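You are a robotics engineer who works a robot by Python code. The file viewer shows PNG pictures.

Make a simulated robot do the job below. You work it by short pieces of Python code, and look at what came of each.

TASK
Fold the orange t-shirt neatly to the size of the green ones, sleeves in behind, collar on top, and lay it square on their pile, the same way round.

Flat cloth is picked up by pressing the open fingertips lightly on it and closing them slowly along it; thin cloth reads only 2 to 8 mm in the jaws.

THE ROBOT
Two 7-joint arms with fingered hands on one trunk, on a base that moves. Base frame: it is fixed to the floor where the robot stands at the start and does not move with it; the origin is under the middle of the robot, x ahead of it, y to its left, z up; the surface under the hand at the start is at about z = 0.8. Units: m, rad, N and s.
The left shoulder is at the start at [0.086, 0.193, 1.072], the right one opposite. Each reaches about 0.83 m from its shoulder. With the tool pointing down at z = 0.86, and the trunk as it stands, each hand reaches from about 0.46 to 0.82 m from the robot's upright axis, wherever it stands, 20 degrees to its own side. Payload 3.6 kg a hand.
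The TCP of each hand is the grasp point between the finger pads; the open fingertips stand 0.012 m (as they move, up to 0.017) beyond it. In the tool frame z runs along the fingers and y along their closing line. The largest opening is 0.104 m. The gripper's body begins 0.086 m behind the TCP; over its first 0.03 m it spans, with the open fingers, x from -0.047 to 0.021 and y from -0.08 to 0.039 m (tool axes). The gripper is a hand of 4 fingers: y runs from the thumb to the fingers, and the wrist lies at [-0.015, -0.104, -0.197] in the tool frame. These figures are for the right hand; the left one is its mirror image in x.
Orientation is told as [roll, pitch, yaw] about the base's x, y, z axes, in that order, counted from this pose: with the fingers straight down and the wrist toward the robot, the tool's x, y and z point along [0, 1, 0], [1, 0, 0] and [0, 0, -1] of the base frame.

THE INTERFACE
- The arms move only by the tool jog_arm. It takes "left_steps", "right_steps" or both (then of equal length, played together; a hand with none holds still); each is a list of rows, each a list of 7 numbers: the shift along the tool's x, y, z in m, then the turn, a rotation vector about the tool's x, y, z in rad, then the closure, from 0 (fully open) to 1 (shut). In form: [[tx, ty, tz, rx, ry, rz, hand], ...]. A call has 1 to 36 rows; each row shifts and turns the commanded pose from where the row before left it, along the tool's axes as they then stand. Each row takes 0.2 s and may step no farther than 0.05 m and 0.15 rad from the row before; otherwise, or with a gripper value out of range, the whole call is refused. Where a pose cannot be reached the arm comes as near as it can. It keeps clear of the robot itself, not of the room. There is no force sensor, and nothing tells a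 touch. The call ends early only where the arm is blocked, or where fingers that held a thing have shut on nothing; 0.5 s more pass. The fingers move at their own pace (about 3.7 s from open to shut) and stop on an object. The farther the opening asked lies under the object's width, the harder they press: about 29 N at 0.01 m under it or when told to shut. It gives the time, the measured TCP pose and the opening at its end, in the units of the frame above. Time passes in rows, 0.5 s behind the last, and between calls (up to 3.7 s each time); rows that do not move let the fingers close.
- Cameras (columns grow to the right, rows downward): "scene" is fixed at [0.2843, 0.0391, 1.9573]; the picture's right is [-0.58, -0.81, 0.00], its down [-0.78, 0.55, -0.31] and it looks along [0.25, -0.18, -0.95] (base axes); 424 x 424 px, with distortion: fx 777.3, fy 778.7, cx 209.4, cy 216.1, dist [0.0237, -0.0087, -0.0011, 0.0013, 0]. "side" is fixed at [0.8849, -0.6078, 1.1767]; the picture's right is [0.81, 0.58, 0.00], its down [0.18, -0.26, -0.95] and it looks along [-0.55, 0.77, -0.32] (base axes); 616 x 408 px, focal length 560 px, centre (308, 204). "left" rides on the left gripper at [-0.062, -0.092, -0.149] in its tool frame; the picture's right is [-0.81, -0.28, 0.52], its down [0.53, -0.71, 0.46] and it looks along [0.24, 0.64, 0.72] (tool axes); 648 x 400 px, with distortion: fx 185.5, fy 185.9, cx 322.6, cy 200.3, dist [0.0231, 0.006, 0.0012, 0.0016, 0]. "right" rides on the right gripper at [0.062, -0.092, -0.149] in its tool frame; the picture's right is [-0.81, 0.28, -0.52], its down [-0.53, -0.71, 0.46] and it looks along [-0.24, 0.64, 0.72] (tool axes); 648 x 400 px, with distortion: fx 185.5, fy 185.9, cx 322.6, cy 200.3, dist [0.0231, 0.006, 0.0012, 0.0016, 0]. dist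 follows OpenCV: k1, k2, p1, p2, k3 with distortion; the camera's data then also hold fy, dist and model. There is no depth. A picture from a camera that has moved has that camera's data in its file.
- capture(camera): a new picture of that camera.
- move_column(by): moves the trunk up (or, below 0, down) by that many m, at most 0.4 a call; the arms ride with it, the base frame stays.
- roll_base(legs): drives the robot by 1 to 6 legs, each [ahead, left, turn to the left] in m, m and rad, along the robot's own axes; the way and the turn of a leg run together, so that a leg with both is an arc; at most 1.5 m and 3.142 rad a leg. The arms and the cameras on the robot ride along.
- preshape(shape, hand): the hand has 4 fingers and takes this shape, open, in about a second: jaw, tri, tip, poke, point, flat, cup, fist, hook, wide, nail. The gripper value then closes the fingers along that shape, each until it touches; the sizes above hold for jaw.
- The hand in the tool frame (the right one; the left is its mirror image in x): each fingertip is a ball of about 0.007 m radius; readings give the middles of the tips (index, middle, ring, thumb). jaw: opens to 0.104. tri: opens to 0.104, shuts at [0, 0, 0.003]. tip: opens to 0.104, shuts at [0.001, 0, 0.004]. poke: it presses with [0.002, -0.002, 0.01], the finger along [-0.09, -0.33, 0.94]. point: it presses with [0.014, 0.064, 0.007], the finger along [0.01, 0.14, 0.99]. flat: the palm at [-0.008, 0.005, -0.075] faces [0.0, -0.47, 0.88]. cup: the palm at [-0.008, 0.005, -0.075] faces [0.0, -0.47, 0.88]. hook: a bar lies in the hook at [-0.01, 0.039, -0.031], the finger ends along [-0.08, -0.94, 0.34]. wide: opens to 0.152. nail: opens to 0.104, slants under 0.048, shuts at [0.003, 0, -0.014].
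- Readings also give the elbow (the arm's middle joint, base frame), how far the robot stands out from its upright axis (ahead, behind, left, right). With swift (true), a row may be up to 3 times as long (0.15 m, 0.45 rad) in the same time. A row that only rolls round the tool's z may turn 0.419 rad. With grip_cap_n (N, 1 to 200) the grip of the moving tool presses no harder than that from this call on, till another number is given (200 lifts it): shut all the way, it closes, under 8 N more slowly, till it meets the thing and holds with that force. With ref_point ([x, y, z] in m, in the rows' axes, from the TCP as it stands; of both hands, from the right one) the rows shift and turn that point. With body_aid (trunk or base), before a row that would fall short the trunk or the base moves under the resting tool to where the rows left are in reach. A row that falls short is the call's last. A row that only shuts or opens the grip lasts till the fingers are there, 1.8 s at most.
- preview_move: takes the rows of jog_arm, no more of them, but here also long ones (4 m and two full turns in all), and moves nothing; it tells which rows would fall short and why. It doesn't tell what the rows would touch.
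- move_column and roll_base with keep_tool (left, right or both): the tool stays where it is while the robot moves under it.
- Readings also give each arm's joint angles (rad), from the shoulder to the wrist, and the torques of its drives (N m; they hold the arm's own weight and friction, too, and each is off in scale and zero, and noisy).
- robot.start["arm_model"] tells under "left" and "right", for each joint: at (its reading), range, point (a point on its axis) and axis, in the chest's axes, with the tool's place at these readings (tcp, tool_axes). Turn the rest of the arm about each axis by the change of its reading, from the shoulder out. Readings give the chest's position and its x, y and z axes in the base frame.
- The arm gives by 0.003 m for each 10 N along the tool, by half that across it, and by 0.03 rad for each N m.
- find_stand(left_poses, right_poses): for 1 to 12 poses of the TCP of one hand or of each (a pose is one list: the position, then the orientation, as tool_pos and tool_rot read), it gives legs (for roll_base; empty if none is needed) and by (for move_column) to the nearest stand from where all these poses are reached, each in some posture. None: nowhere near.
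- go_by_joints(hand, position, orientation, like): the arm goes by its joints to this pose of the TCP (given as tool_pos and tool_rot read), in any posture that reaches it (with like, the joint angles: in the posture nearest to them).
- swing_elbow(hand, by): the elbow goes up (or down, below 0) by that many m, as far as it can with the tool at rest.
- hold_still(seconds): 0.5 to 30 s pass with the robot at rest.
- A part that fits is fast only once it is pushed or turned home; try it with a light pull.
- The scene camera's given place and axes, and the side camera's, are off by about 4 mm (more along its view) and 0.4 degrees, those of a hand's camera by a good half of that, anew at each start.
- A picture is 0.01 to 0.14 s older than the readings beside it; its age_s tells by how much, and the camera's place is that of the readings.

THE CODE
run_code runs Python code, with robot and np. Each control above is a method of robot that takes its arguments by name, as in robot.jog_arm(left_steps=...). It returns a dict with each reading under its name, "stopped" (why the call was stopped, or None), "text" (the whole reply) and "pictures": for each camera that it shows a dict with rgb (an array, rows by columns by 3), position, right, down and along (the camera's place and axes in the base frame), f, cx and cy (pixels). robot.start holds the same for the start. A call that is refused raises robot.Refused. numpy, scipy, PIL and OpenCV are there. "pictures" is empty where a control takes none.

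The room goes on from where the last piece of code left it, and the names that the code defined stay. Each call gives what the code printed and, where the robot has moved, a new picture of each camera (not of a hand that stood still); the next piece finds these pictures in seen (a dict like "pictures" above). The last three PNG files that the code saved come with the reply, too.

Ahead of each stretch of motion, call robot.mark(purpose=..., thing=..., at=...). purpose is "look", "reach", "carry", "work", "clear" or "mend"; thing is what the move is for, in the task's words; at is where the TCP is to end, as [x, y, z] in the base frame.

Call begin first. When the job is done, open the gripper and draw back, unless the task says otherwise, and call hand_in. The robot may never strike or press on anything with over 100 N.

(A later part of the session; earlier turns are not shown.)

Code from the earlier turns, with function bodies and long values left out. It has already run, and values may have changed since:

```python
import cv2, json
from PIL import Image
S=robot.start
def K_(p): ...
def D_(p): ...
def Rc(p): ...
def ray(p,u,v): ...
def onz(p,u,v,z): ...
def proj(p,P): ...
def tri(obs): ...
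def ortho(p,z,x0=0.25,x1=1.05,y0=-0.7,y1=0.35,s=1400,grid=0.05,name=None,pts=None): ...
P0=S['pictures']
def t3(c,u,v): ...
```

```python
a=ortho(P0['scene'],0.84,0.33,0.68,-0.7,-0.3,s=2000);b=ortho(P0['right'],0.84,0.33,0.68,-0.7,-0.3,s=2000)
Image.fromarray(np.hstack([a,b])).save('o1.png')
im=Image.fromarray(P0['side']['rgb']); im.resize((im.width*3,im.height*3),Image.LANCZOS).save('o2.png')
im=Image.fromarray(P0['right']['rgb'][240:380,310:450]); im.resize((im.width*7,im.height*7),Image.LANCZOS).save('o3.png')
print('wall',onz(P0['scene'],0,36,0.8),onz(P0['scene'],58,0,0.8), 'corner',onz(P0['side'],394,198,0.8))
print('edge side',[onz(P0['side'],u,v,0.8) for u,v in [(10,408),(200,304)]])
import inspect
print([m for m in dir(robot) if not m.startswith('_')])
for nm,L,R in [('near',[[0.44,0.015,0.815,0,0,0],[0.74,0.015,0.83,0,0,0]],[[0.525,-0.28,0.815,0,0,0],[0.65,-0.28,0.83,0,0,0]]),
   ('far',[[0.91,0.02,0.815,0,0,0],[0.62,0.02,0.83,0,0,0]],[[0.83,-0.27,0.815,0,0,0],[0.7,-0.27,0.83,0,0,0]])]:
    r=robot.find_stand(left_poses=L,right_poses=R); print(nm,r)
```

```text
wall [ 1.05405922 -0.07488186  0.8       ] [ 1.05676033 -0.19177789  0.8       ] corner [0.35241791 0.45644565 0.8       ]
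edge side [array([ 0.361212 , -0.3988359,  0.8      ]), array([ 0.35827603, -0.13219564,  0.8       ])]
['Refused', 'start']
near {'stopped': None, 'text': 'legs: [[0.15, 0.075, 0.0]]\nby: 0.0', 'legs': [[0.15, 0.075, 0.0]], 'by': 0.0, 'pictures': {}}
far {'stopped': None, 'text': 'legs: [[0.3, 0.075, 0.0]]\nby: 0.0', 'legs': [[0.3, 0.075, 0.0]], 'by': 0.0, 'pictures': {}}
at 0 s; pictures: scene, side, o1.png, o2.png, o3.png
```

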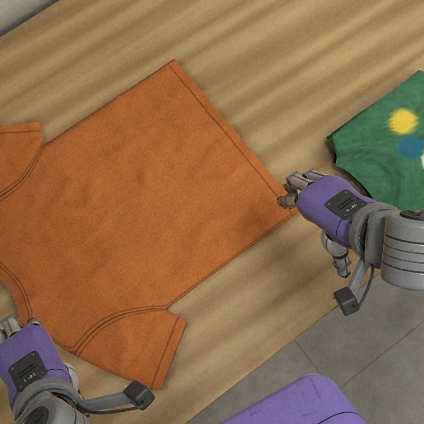

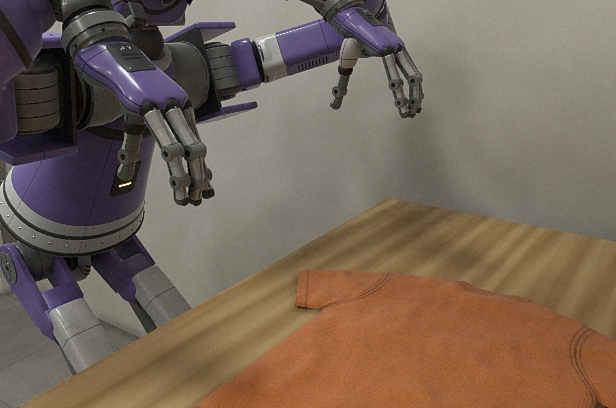

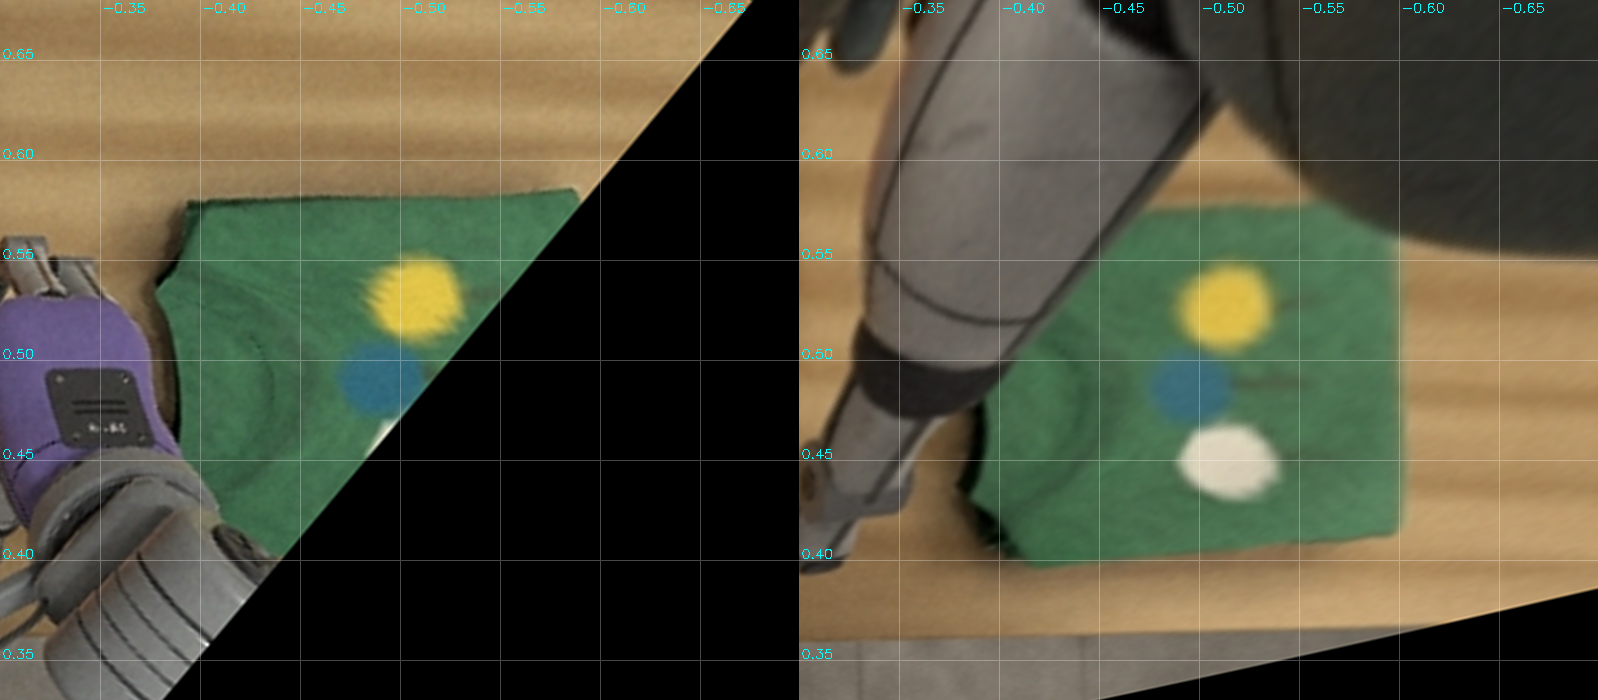

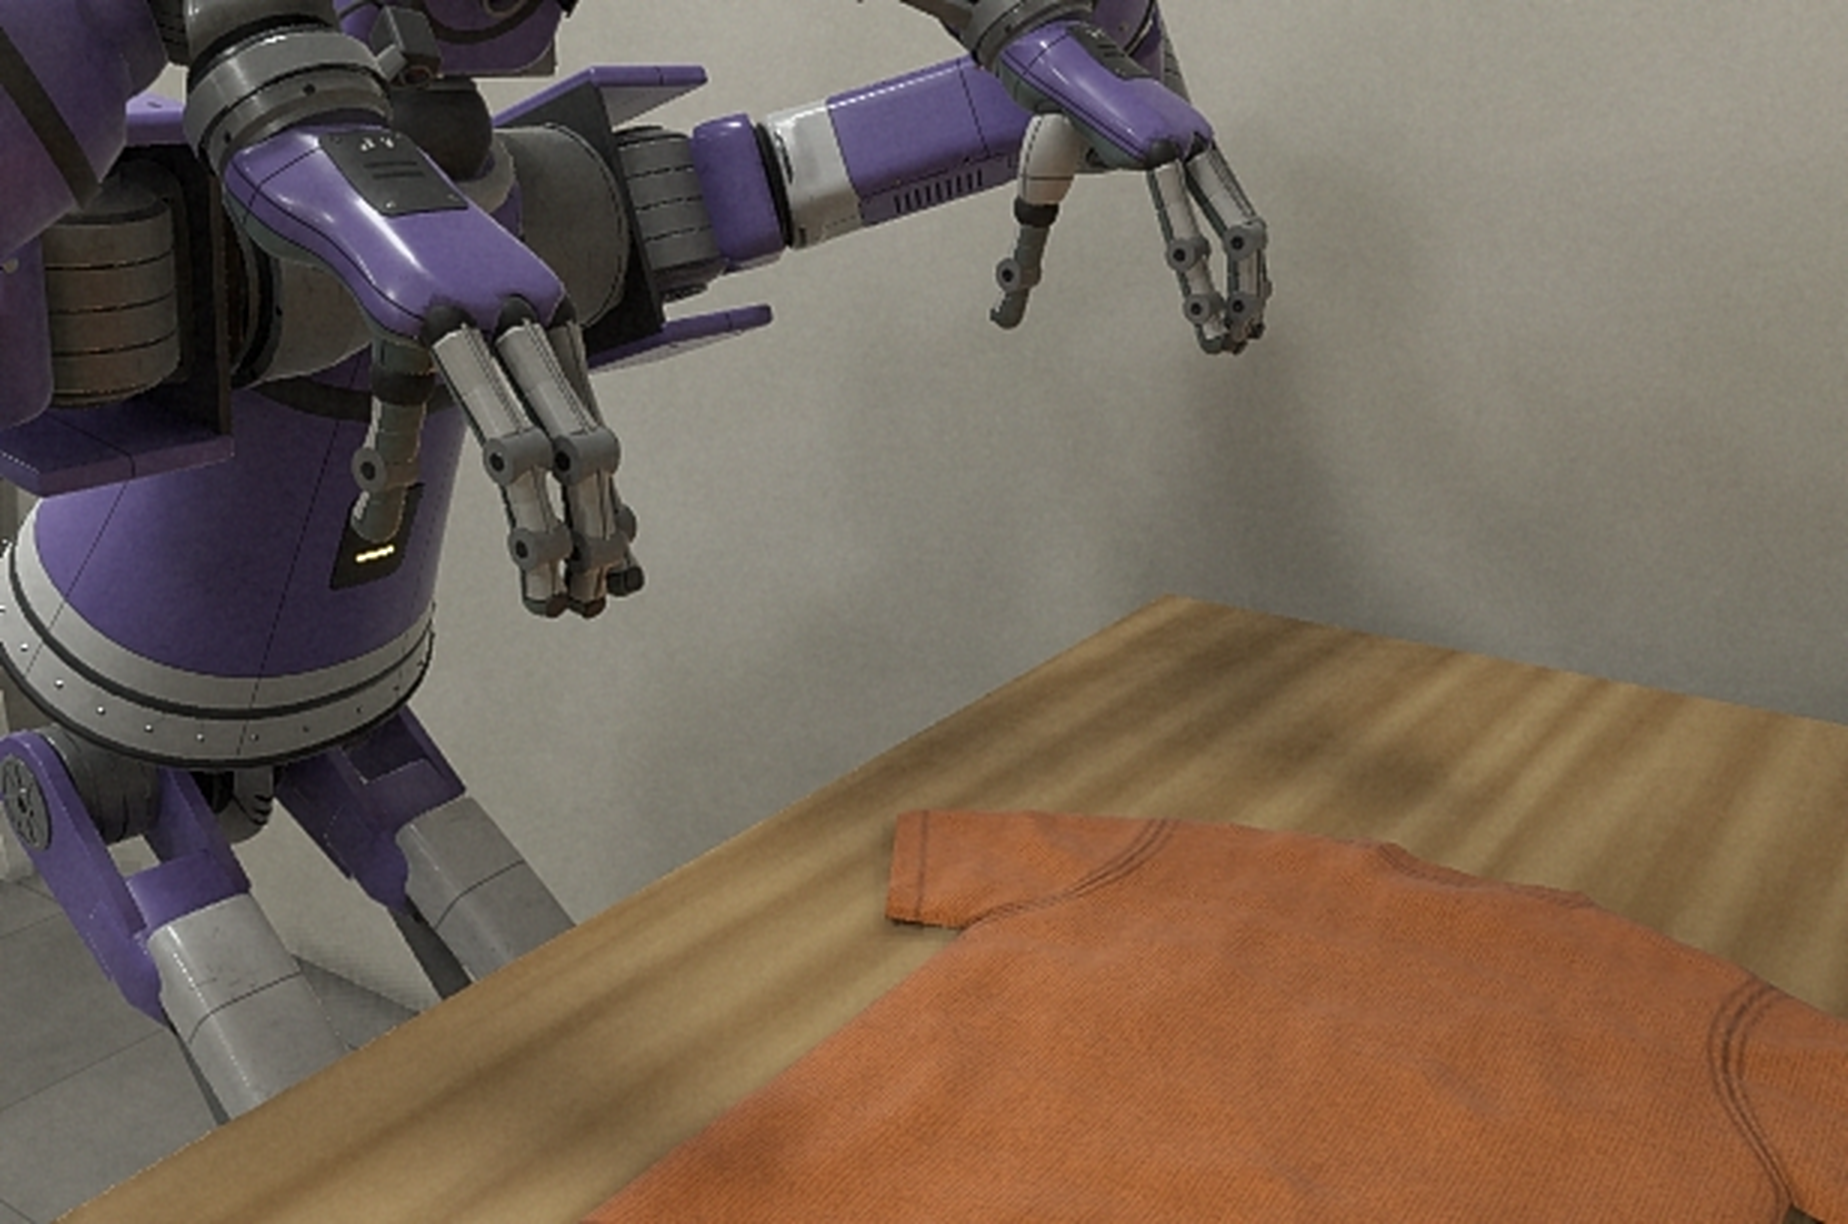

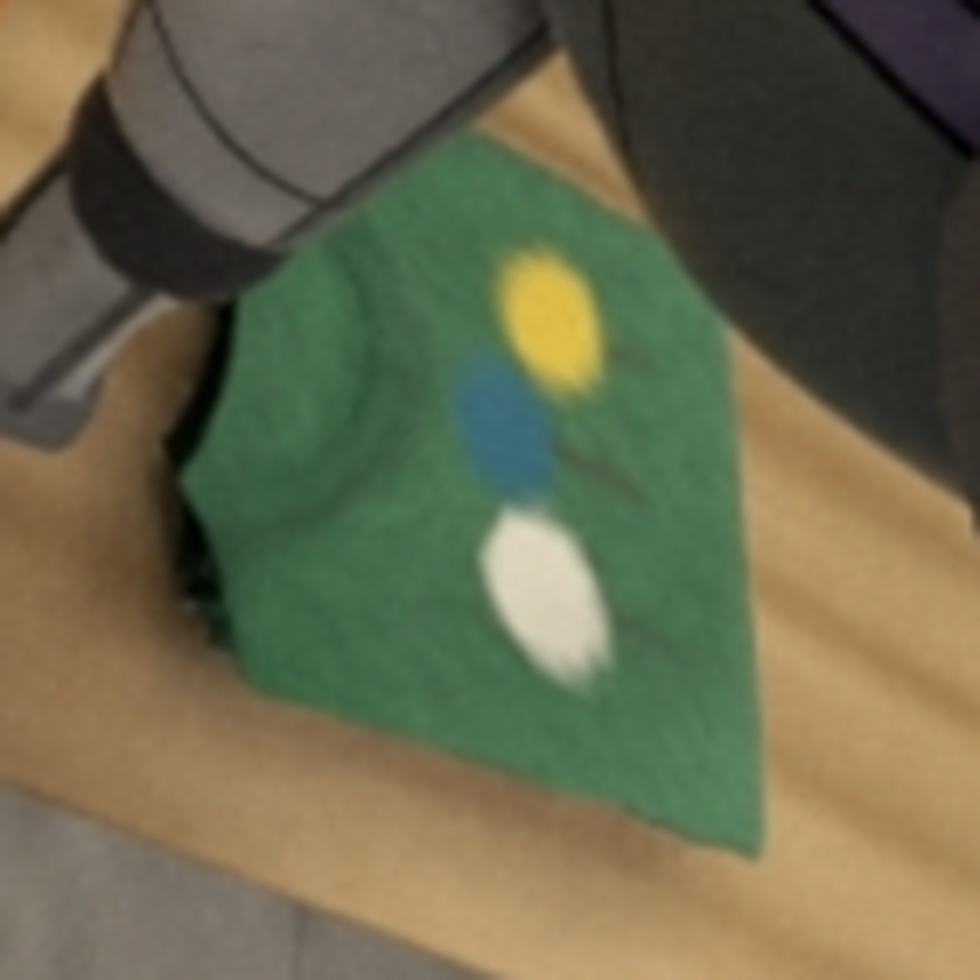

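```python
from scipy.spatial.transform import Rotation as Ro, Slerp
R0=np.array([[0,1,0],[1,0,0],[0,0,-1.]]).T
def Rrpy(r): return Ro.from_euler('xyz',r).as_matrix()@R0
def rpyR(R): return Ro.from_matrix(R@R0.T).as_euler('xyz')
ST=dict(S)
def pose(h): return np.array(ST[h+'_tool_pos'],float),Rrpy(ST[h+'_tool_rot'])
def rows_from(p,R,path):
    rows=[]
    for (q,Q,c) in path:
        rows.append(list(map(float,np.r_[R.T@(np.array(q)-p),Ro.from_matrix(R.T@Q).as_rotvec(),c]))); p,R=np.array(q,float),Q
    return rows
def prev(h,targets):
    p,R=pose(h); r=robot.preview_move(**{h+'_steps':rows_from(p,R,[(t[:3],Rrpy(t[3:]),0) for t in targets])}); return r['text']
for t in [[0.44,0.015,0.815,0,0,0],[0.74,0.015,0.83,0,0,0],[0.80,0.015,0.815,0,0,0],[0.91,0.02,0.815,0,0,0],[0.91,0.02,0.815,0,-0.5,0]]:
    print('L',t,prev('left',[t]))
for t in [[0.525,-0.28,0.815,0,0,0],[0.83,-0.27,0.815,0,0,0]]:
    print('R',t,prev('right',[t]))
print('floor-wall',[onz(P0['side'],u/3,v/3,0) for u,v in [(295,957),(440,1003)]])
print('table left end',[onz(P0['side'],u/3,v/3,0.8) for u,v in [(1165,596),(1848,722)]])
im=Image.fromarray(P0['left']['rgb'][300:400,240:648]); im.resize((im.width*4,im.height*4),Image.LANCZOS).save('o1.png')
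im=Image.fromarray(P0['right']['rgb'][240:400,0:480]); im.point(lambda v:min(255,v*1.6)).resize((im.width*4,im.height*4),Image.LANCZOS).save('o2.png')
```

```text
L [0.44, 0.015, 0.815, 0, 0, 0] every row is in reach
left fingertips at the last pose, as now bent (base frame): [[0.498, 0.009, 0.812], [0.499, 0.026, 0.811], [0.5, 0.043, 0.815], [0.381, 0.015, 0.813]]
L [0.74, 0.015, 0.83, 0, 0, 0] every row is in reach
left fingertips at the last pose, as now bent (base frame): [[0.798, 0.009, 0.827], [0.799, 0.026, 0.826], [0.8, 0.043, 0.83], [0.681, 0.015, 0.828]]
L [0.8, 0.015, 0.815, 0, 0, 0] left hand would fall short: row 1 (row 1: the arm is stretched; short by 0.035 m and 0.0 rad; the last pose is in reach with the trunk moved by -0.15 m; with body_aid the robot looks for a place from which the rows are in reach)
left fingertips at the last pose, as now bent (base frame): [[0.858, 0.009, 0.812], [0.859, 0.026, 0.811], [0.86, 0.043, 0.815], [0.741, 0.015, 0.813]]
L [0.91, 0.02, 0.815, 0, 0, 0] left hand would fall short: row 1 (row 1: the arm is stretched; short by 0.151 m and 0.0 rad; no clear posture reaches the last pose from here; it does with the base 0.2 m ahead and 0.0 to the left; with body_aid the robot looks for a place from which the rows are in reach)
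left fingertips at the last pose, as now bent (base frame): [[0.968, 0.014, 0.812], [0.969, 0.031, 0.811], [0.97, 0.048, 0.815], [0.851, 0.02, 0.813]]
L [0.91, 0.02, 0.815, 0, -0.5, 0] left hand would fall short: row 1 (row 1: the arm is stretched; short by 0.079 m and 0.087 rad; no clear posture reaches the last pose from here; it does with the base 0.1 m ahead and 0.0 to the left and the trunk moved by -0.15; with body_aid the robot looks for a place from which the rows are in reach)
left fingertips at the last pose, as now bent (base frame): [[0.962, 0.014, 0.84], [0.964, 0.031, 0.84], [0.963, 0.048, 0.844], [0.859, 0.02, 0.785]]
R [0.525, -0.28, 0.815, 0, 0, 0] every row is in reach
right fingertips at the last pose, as now bent (base frame): [[0.583, -0.274, 0.812], [0.584, -0.291, 0.811], [0.584, -0.308, 0.815], [0.466, -0.28, 0.813]]
R [0.83, -0.27, 0.815, 0, 0, 0] right hand would fall short: row 1 (row 1: joint 7 at its end (1 is at the shoulder); short by 0.057 m and 0.0 rad; no clear posture reaches the last pose from here; it does with the base 0.1 m ahead and 0.0 to the left; with body_aid the robot looks for a place from which the rows are in reach)
right fingertips at the last pose, as now bent (base frame): [[0.888, -0.264, 0.812], [0.889, -0.281, 0.811], [0.889, -0.298, 0.815], [0.771, -0.27, 0.813]]
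floor-wall [array([-1.00647774,  0.54377885,  0.        ]), array([-0.7501989 ,  0.58317285,  0.        ])]
table left end [array([0.34456026, 0.44489472, 0.8       ]), array([0.78907078, 0.46417019, 0.8       ])]
at 0 s; pictures: scene, side, o1.png, o2.png
```

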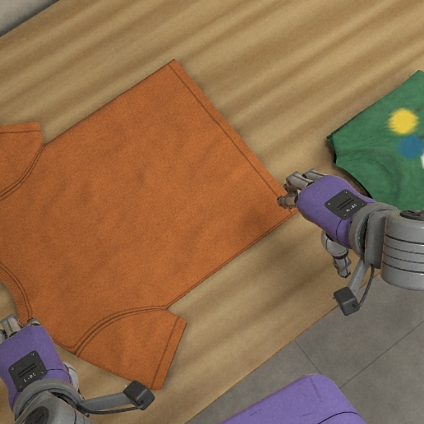

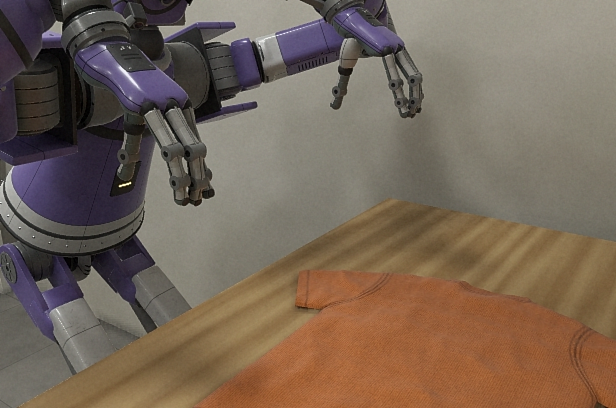

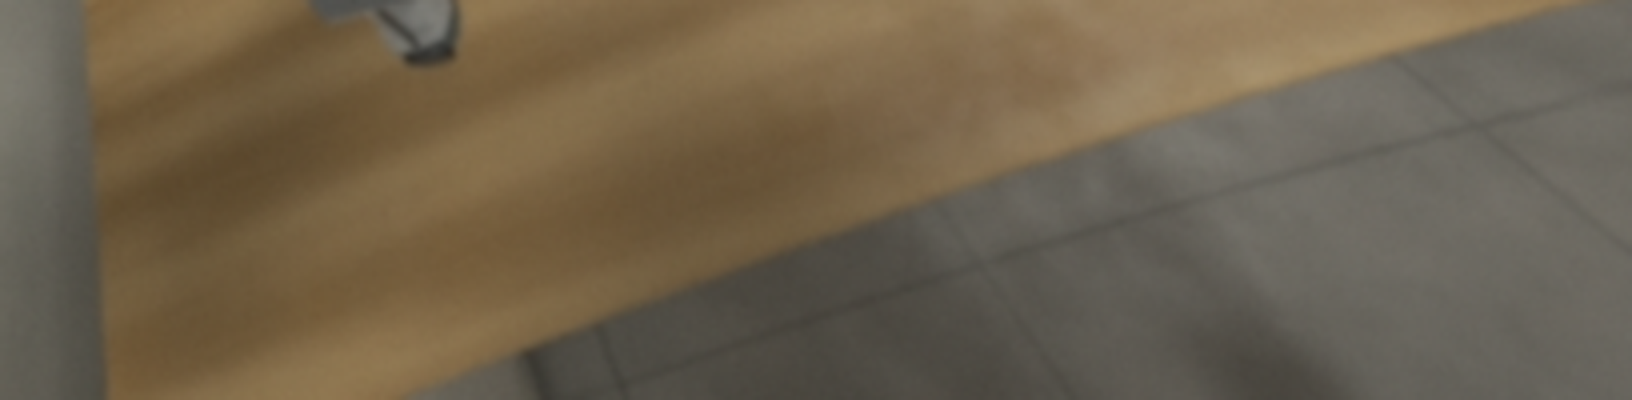

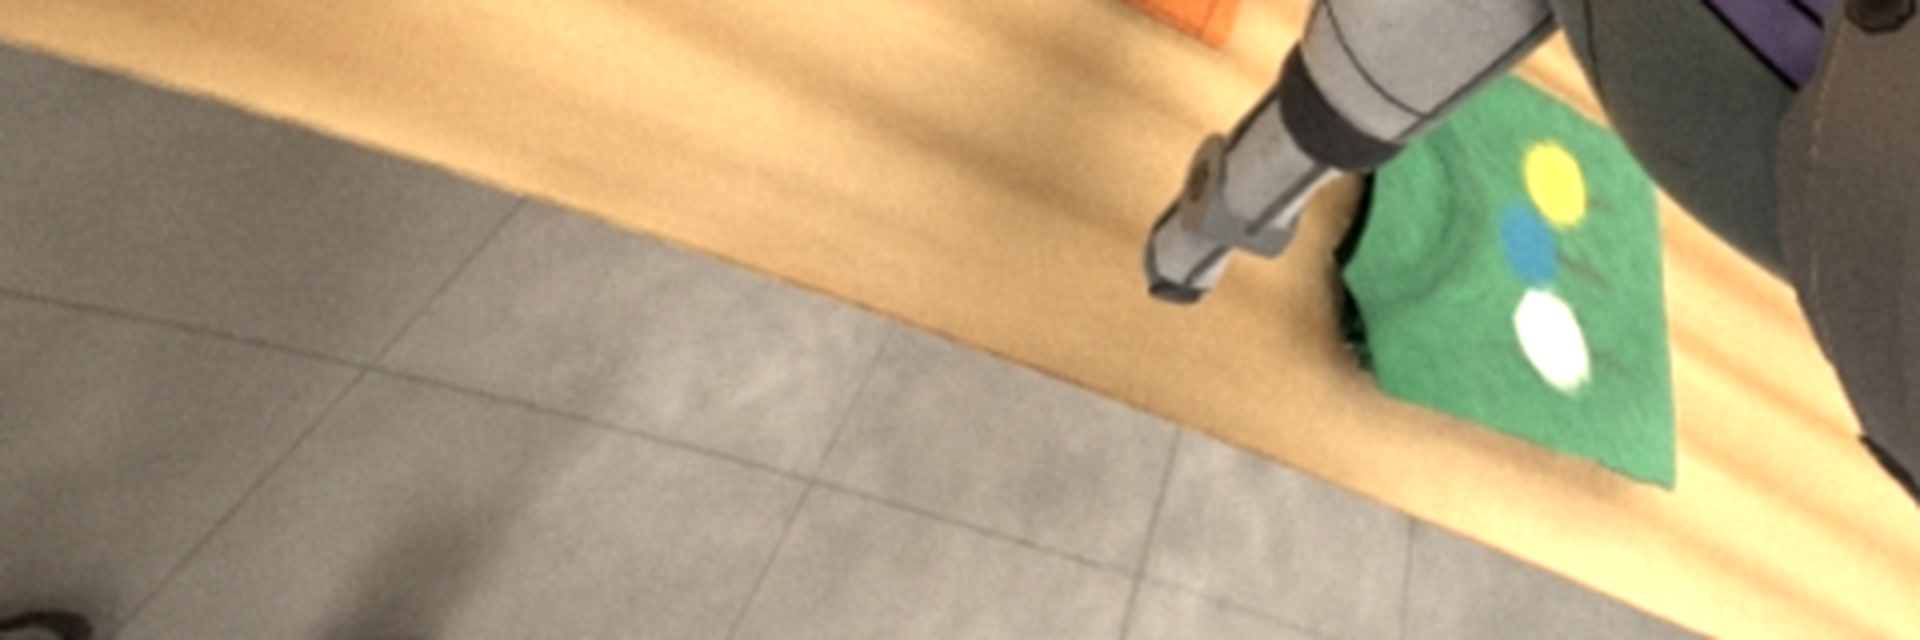

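```python
from scipy.interpolate import PchipInterpolator, CubicSpline
CMD={h:np.r_[ST[h+'_tool_pos'],ST[h+'_tool_rot'],0.] for h in ('left','right')}
LOG=[]
def spline(h,wps,n=None):
    # wps: list of (row index, 7-vector)
    t=[0]+[w[0] for w in wps]; v=np.array([CMD[h]]+[w[1] for w in wps],float)
    n=n or t[-1]
    a=CubicSpline(t,v[:,:6],bc_type='clamped')(np.minimum(np.arange(1,n+1),t[-1]))
    c=np.interp(np.arange(1,n+1),t,v[:,6])
    return np.c_[a,c]
def mkrows(h,P):
    return rows_from(CMD[h][:3].copy(),Rrpy(CMD[h][3:6]),[(q[:3],Rrpy(q[3:6]),float(np.clip(q[6],0,1))) for q in P])
def show(r,keys=('tool_pos','tool_rot','gripper_width','fingertips','joint angles','joint torques')):
    print('t',r.get('t'),'stopped',r['stopped'],'chest',r.get('chest position'),'base',r.get('robot x, y, heading'))
    for h in ('left','right'):
        if h+'_tool_pos' in r:
            print(h,'cmd',np.round(CMD[h],4).tolist(),'err mm',np.round((np.array(r[h+'_tool_pos'])-CMD[h][:3])*1000,1).tolist())
            print('   ',*[f"{k}={r[h+'_'+k]}" for k in keys if h+'_'+k in r])
def play(L=None,R=None,dry=False,quiet=False,**kw):
    a={}
    if L is not None: a['left_steps']=mkrows('left',L)
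    if R is not None: a['right_steps']=mkrows('right',R)
    for k,v in a.items():
        v=np.array(v); m=np.linalg.norm(v[:,:3],axis=1).max(); w=np.linalg.norm(v[:,3:6],axis=1).max()
        if dry or m>0.05 or w>0.15: print(k,len(v),'max step',round(m,4),round(w,3))
    if dry:
        print(robot.preview_move(**a)['text']); return
    r=robot.jog_arm(**a,**kw)
    if L is not None: CMD['left']=np.array(L[-1],float)
    if R is not None: CMD['right']=np.array(R[-1],float)
    ST.update(r); LOG.append(r)
    if not quiet: show(r)
    return r
def big(p,name,k=3,crop=None):
    a=p['rgb'] if crop is None else p['rgb'][crop[1]:crop[3],crop[0]:crop[2]]
    im=Image.fromarray(a); im.resize((im.width*k,im.height*k),Image.LANCZOS).save(name)
L=spline('left',[(13,[0.445,0.0,0.85,0,0,0.58,0.63])])
R=spline('right',[(13,[0.519,-0.28,0.85,0,0,0.02,0.63])])
play(L,R,dry=True)
robot.mark(purpose='reach',thing='orange t-shirt: near sleeve and near hem corner',at=[0.445,0.0,0.815])
r=play(L,R); print(r['text'])
```

```text
left_steps 13 max step 0.0269 0.067
right_steps 13 max step 0.0219 0.002
every row is in reach
left fingertips at the last pose, as now bent (base frame): [[0.497, 0.027, 0.847], [0.488, 0.042, 0.846], [0.48, 0.056, 0.85], [0.395, -0.032, 0.848]]
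right fingertips at the last pose, as now bent (base frame): [[0.577, -0.273, 0.847], [0.578, -0.29, 0.846], [0.578, -0.307, 0.85], [0.46, -0.281, 0.848]]
t 3.1 stopped None chest [0.07, 0.0, 1.0825] base [-0.002, 0.002, 0.003]
left cmd [0.445, -0.0, 0.85, 0.0, 0.0, 0.58, 0.63] err mm [-0.5, 0.3, -0.1]
    tool_pos=[0.4445, 0.0003, 0.8499] tool_rot=[0.002, 0.002, 0.576] gripper_width=0.0387 fingertips=[[-0.0063, 0.0259, 0.0036], [0.0106, 0.0262, 0.0042], [0.0268, 0.0267, -0.0002], [0.0, -0.027, 0.0032]] joint angles=[2.389, 0.208, -1.85, 2.08, 1.232, -1.756, 2.431] joint torques=[9.37, 0.8, 5.94, -0.16, -0.64, -0.51, 0.0]
right cmd [0.519, -0.28, 0.85, 0.0, 0.0, 0.02, 0.63] err mm [-0.3, 0.2, -0.7]
    tool_pos=[0.5187, -0.2798, 0.8493] tool_rot=[-0.002, 0.005, 0.021] gripper_width=0.036 fingertips=[[0.0068, 0.022, 0.0024], [-0.0107, 0.0242, 0.0038], [-0.0269, 0.0273, -0.0008], [0.0011, -0.0188, 0.001]] joint angles=[1.625, 1.265, -1.03, 2.115, -2.162, 1.218, -2.3] joint torques=[10.54, 6.3, 6.74, 2.04, -0.32, -0.63, -0.04]
t: 3.1
left_tool_pos: [0.4445, 0.0003, 0.8499]
left_tool_rot: [0.002, 0.002, 0.576]
left_gripper_width: 0.0387
left_shape: jaw
left_fingertips: [[-0.0063, 0.0259, 0.0036], [0.0106, 0.0262, 0.0042], [0.0268, 0.0267, -0.0002], [0.0, -0.027, 0.0032]]
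left_joint angles: [2.389, 0.208, -1.85, 2.08, 1.232, -1.756, 2.431]
left_joint torques: [9.37, 0.8, 5.94, -0.16, -0.64, -0.51, 0.0]
left_elbow: [0.392, 0.229, 1.132]
right_tool_pos: [0.5187, -0.2798, 0.8493]
right_tool_rot: [-0.002, 0.005, 0.021]
right_gripper_width: 0.036
right_shape: jaw
right_fingertips: [[0.0068, 0.022, 0.0024], [-0.0107, 0.0242, 0.0038], [-0.0269, 0.0273, -0.0008], [0.0011, -0.0188, 0.001]]
right_joint angles: [1.625, 1.265, -1.03, 2.115, -2.162, 1.218, -2.3]
right_joint torques: [10.54, 6.3, 6.74, 2.04, -0.32, -0.63, -0.04]
right_elbow: [0.195, -0.483, 1.023]
left joints allow a turn about the tool's z of: [1.745, -0.698]
right joints allow a turn about the tool's z of: [5.585, -0.349]
trunk travel left (down, up): [-0.301, 0.235]
robot x, y, heading: [-0.002, 0.002, 0.003]
stands out: [0.58, 0.28, 0.3, 0.56]
chest position: [0.07, 0.0, 1.0825]
chest axes: [[0.8269, 0.0, -0.5623], [0.0, 1.0, 0.0], [0.5623, 0.0, 0.8269]]
at 3 s; pictures: scene, right, left, side
```

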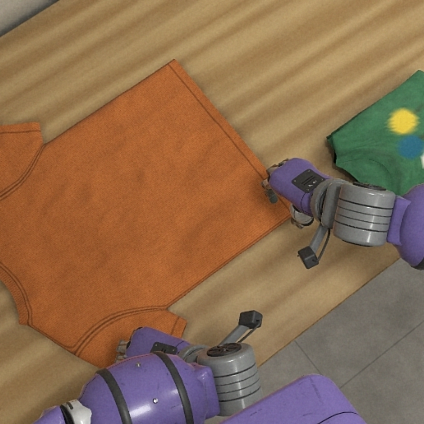

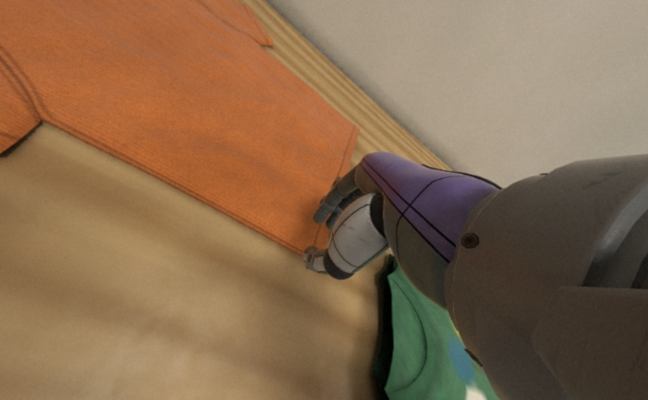

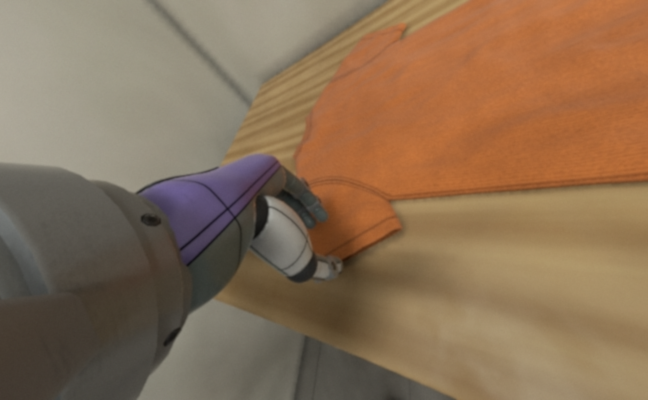

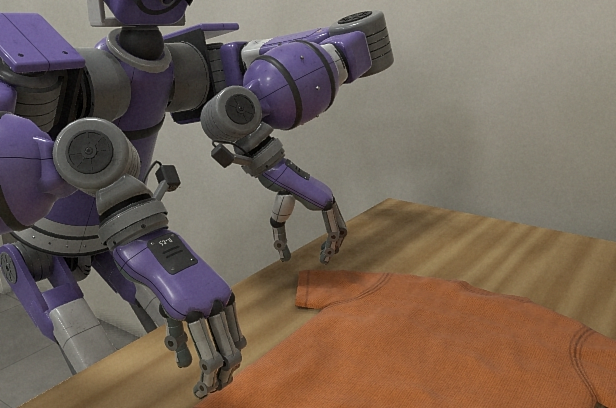

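```python
P1=dict(seen)
big(P1['right'],'o1.png',4,(0,60,440,400)); big(P1['left'],'o2.png',4,(200,100,648,400))
a=ortho(P1['right'],0.803,0.38,0.62,-0.36,0.12,s=3000,grid=0.02);b=ortho(P1['left'],0.803,0.38,0.62,-0.36,0.12,s=3000,grid=0.02)
Image.fromarray(np.vstack([a,b])).save('o3.png')
```

```text
at 3 s; pictures: o1.png, o2.png, o3.png
```

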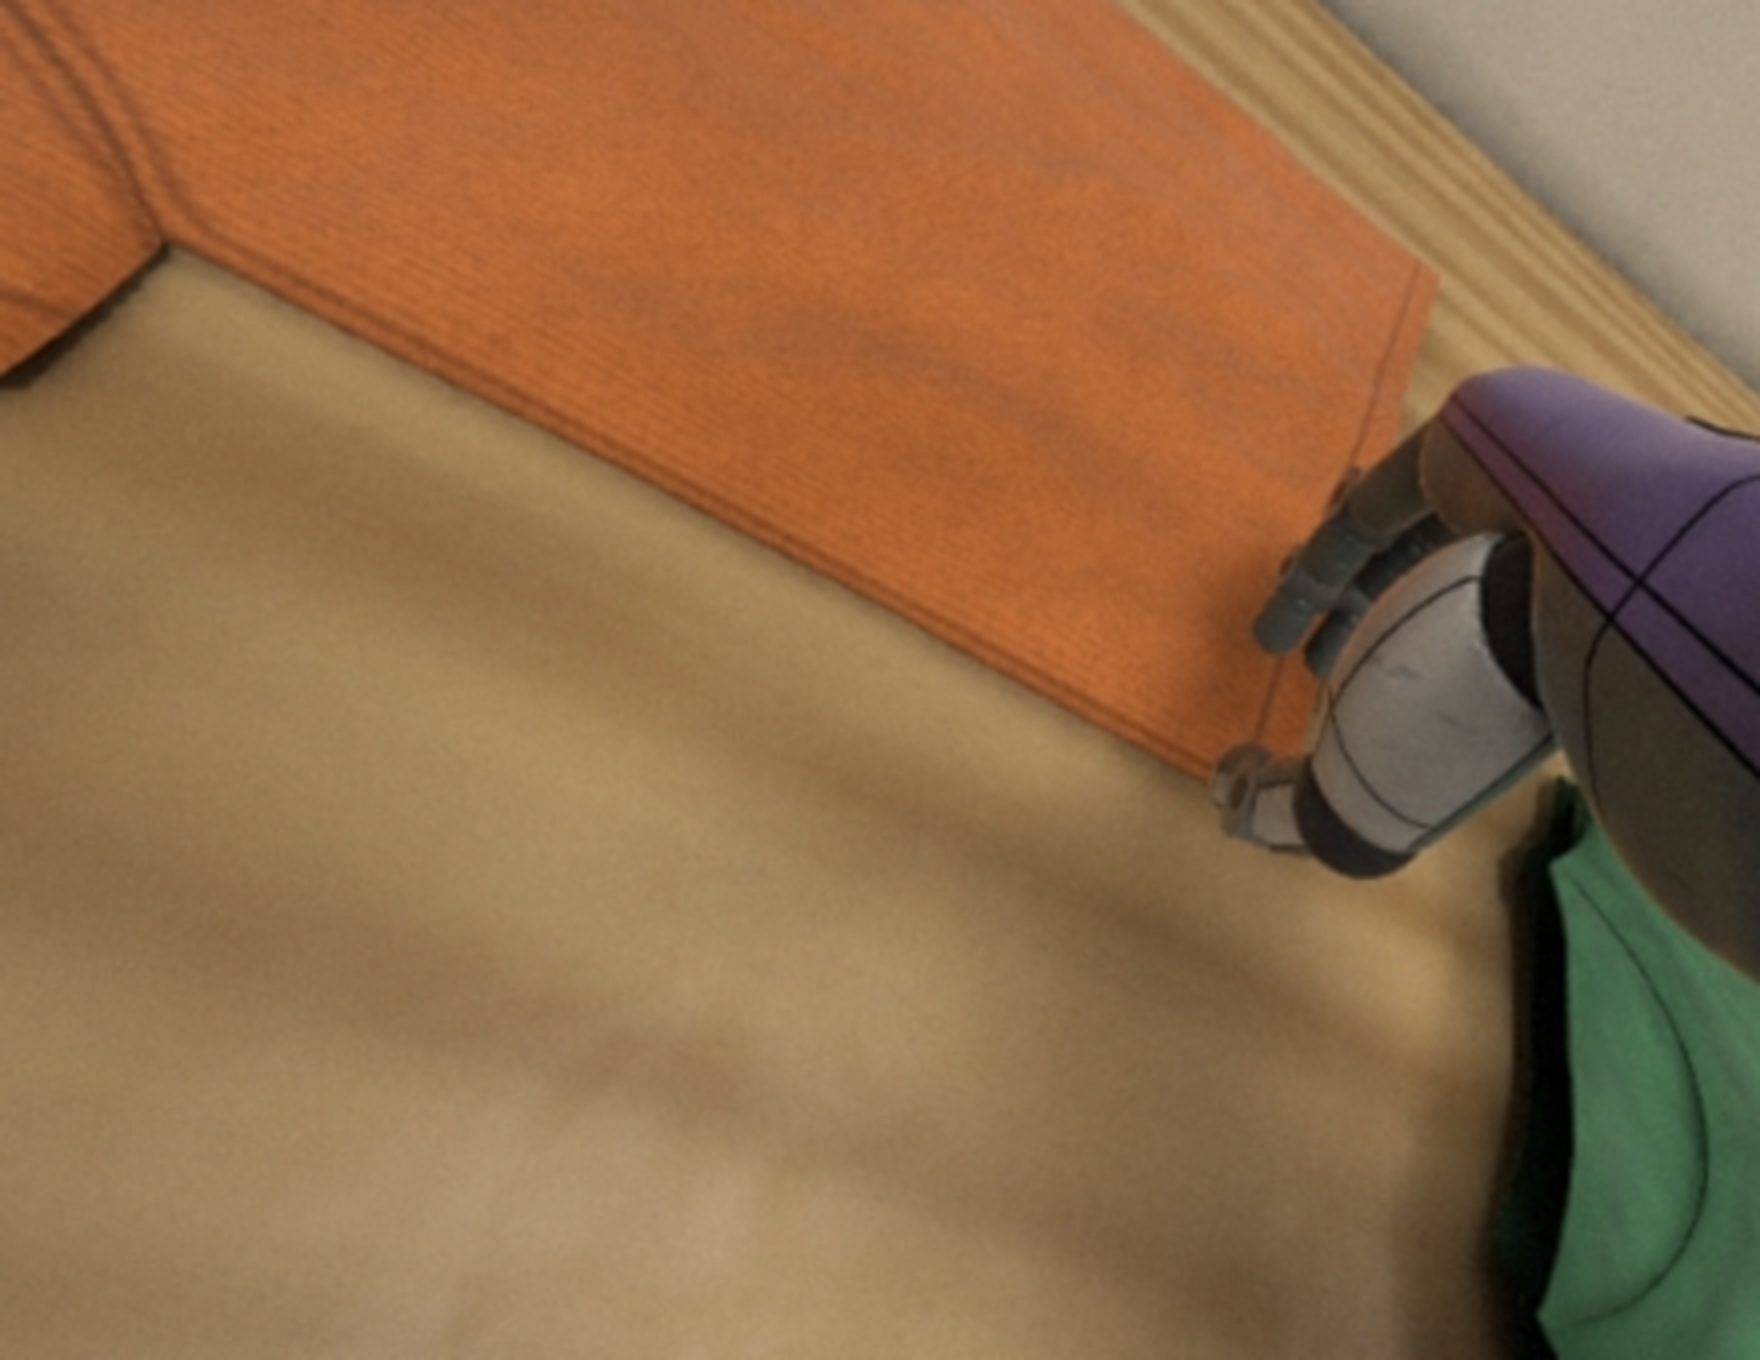

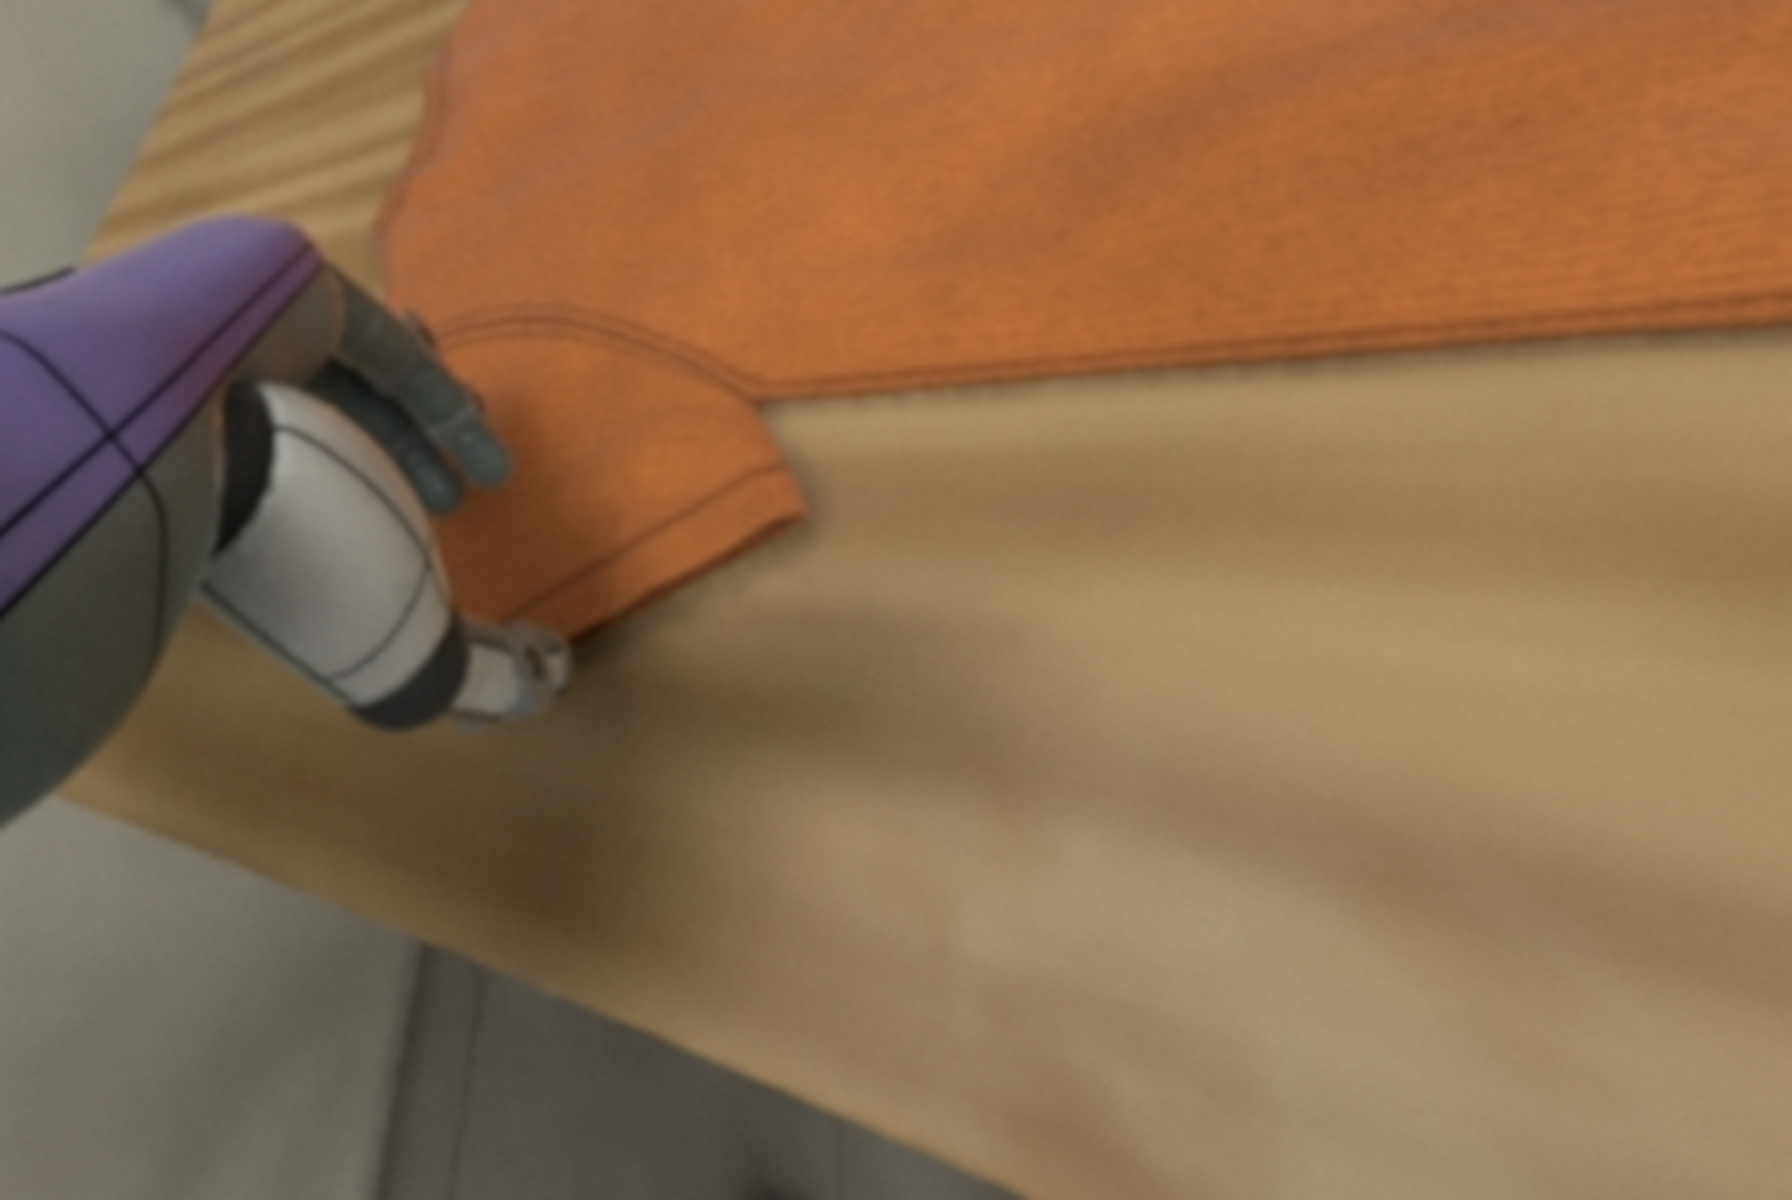

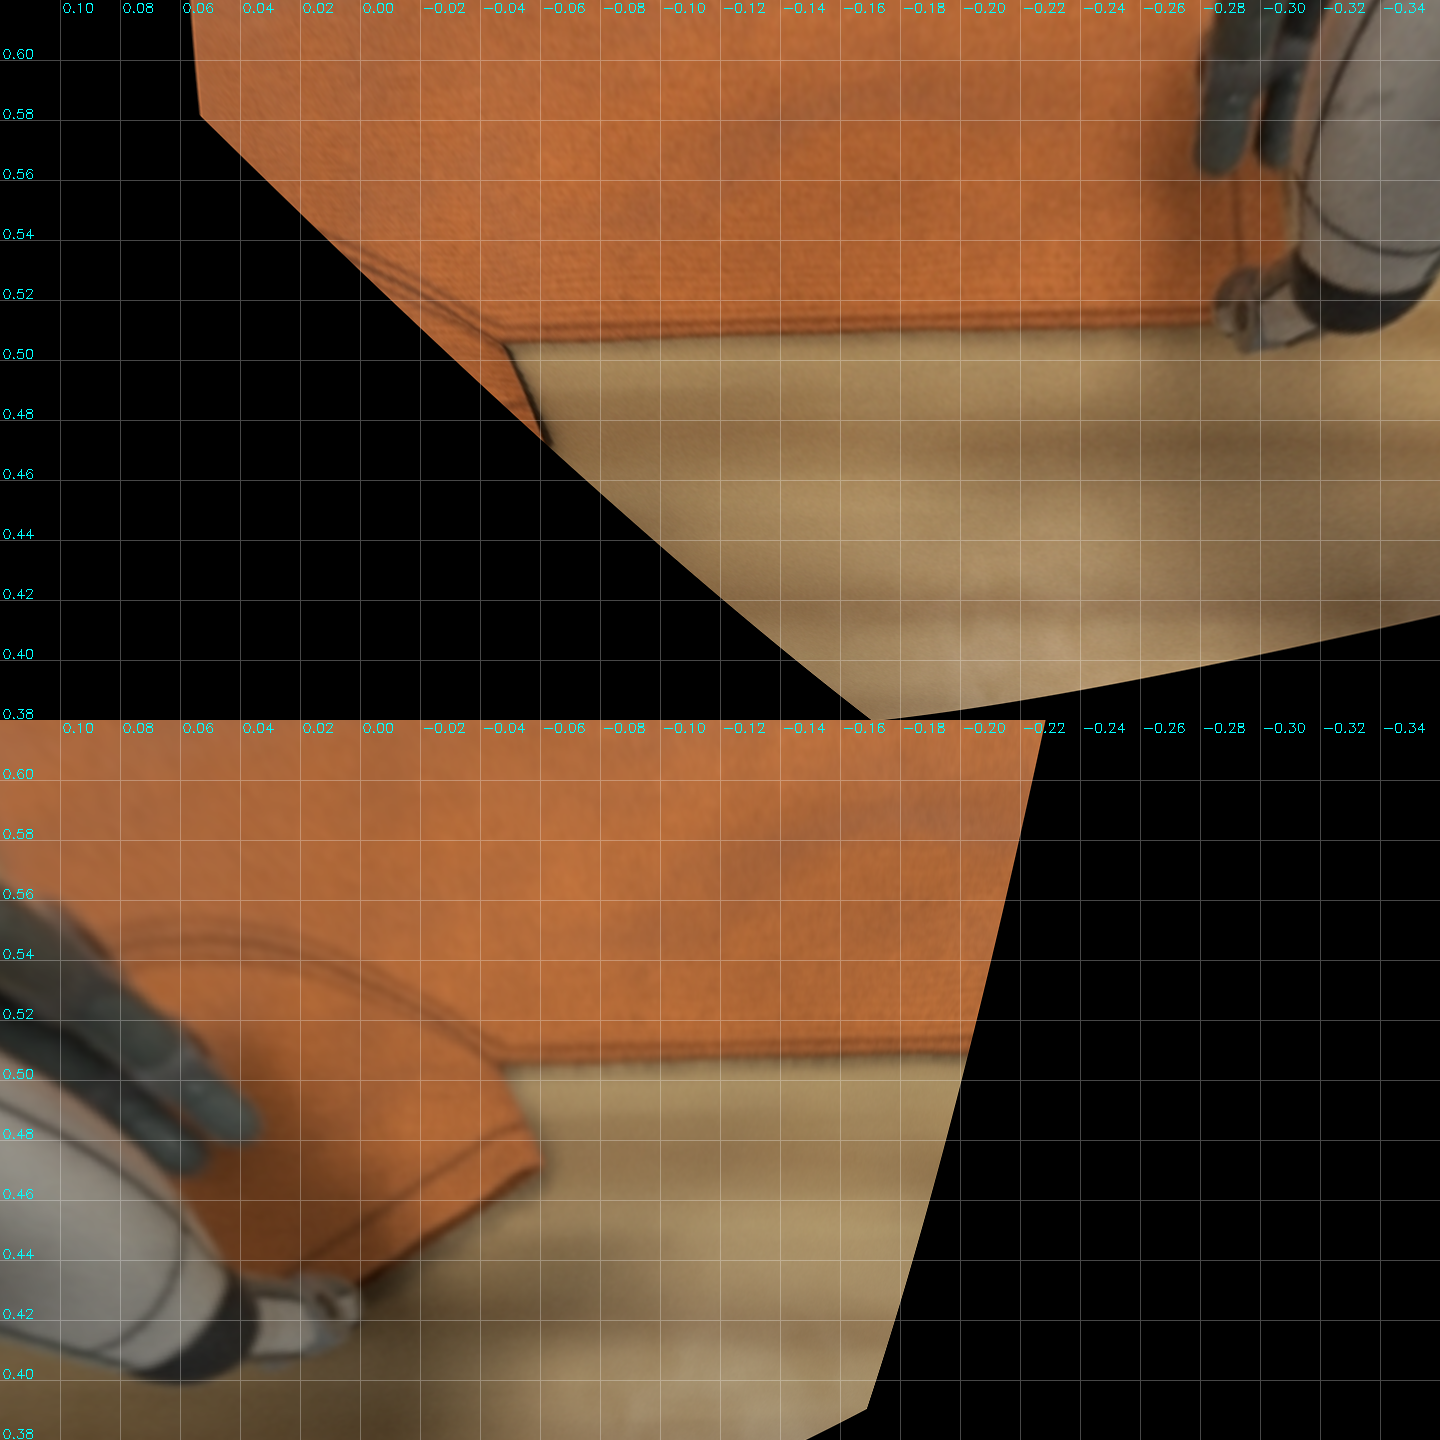

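```python
L=spline('left',[(5,[0.445,0.0,0.812,0,0,0.58,0.63])])
R=spline('right',[(5,[0.521,-0.283,0.812,0,0,0.02,0.63])])
r=play(L,R)
```

```text
t 4.6 stopped None chest [0.0689, 0.0001, 1.0859] base [-0.002, 0.002, 0.003]
left cmd [0.445, 0.0, 0.812, 0.0, 0.0, 0.58, 0.63] err mm [0.0, 0.3, 0.9]
    tool_pos=[0.445, 0.0003, 0.8129] tool_rot=[0.0, -0.002, 0.574] gripper_width=0.0378 fingertips=[[-0.0063, 0.0259, 0.0036], [0.0106, 0.0262, 0.0042], [0.0268, 0.0267, -0.0002], [0.0, -0.027, 0.0032]] joint angles=[2.313, 0.185, -1.925, 2.058, 1.138, -1.719, 2.47] joint torques=[8.94, 0.0, 4.82, -0.19, -0.02, -0.3, 0.07]
right cmd [0.521, -0.283, 0.812, 0.0, 0.0, 0.02, 0.63] err mm [0.0, 0.1, 1.8]
    tool_pos=[0.521, -0.2829, 0.8138] tool_rot=[-0.002, 0.0, 0.021] gripper_width=0.0375 fingertips=[[0.006, 0.0259, 0.0043], [-0.0108, 0.0252, 0.0045], [-0.0269, 0.0273, -0.0008], [0.0, -0.0272, 0.0024]] joint angles=[1.539, 1.257, -1.068, 2.082, -2.253, 1.122, -2.276] joint torques=[7.99, 6.89, 5.4, 2.01, -0.24, -0.4, 0.0]
at 5 s; pictures: scene, right, left, side
```

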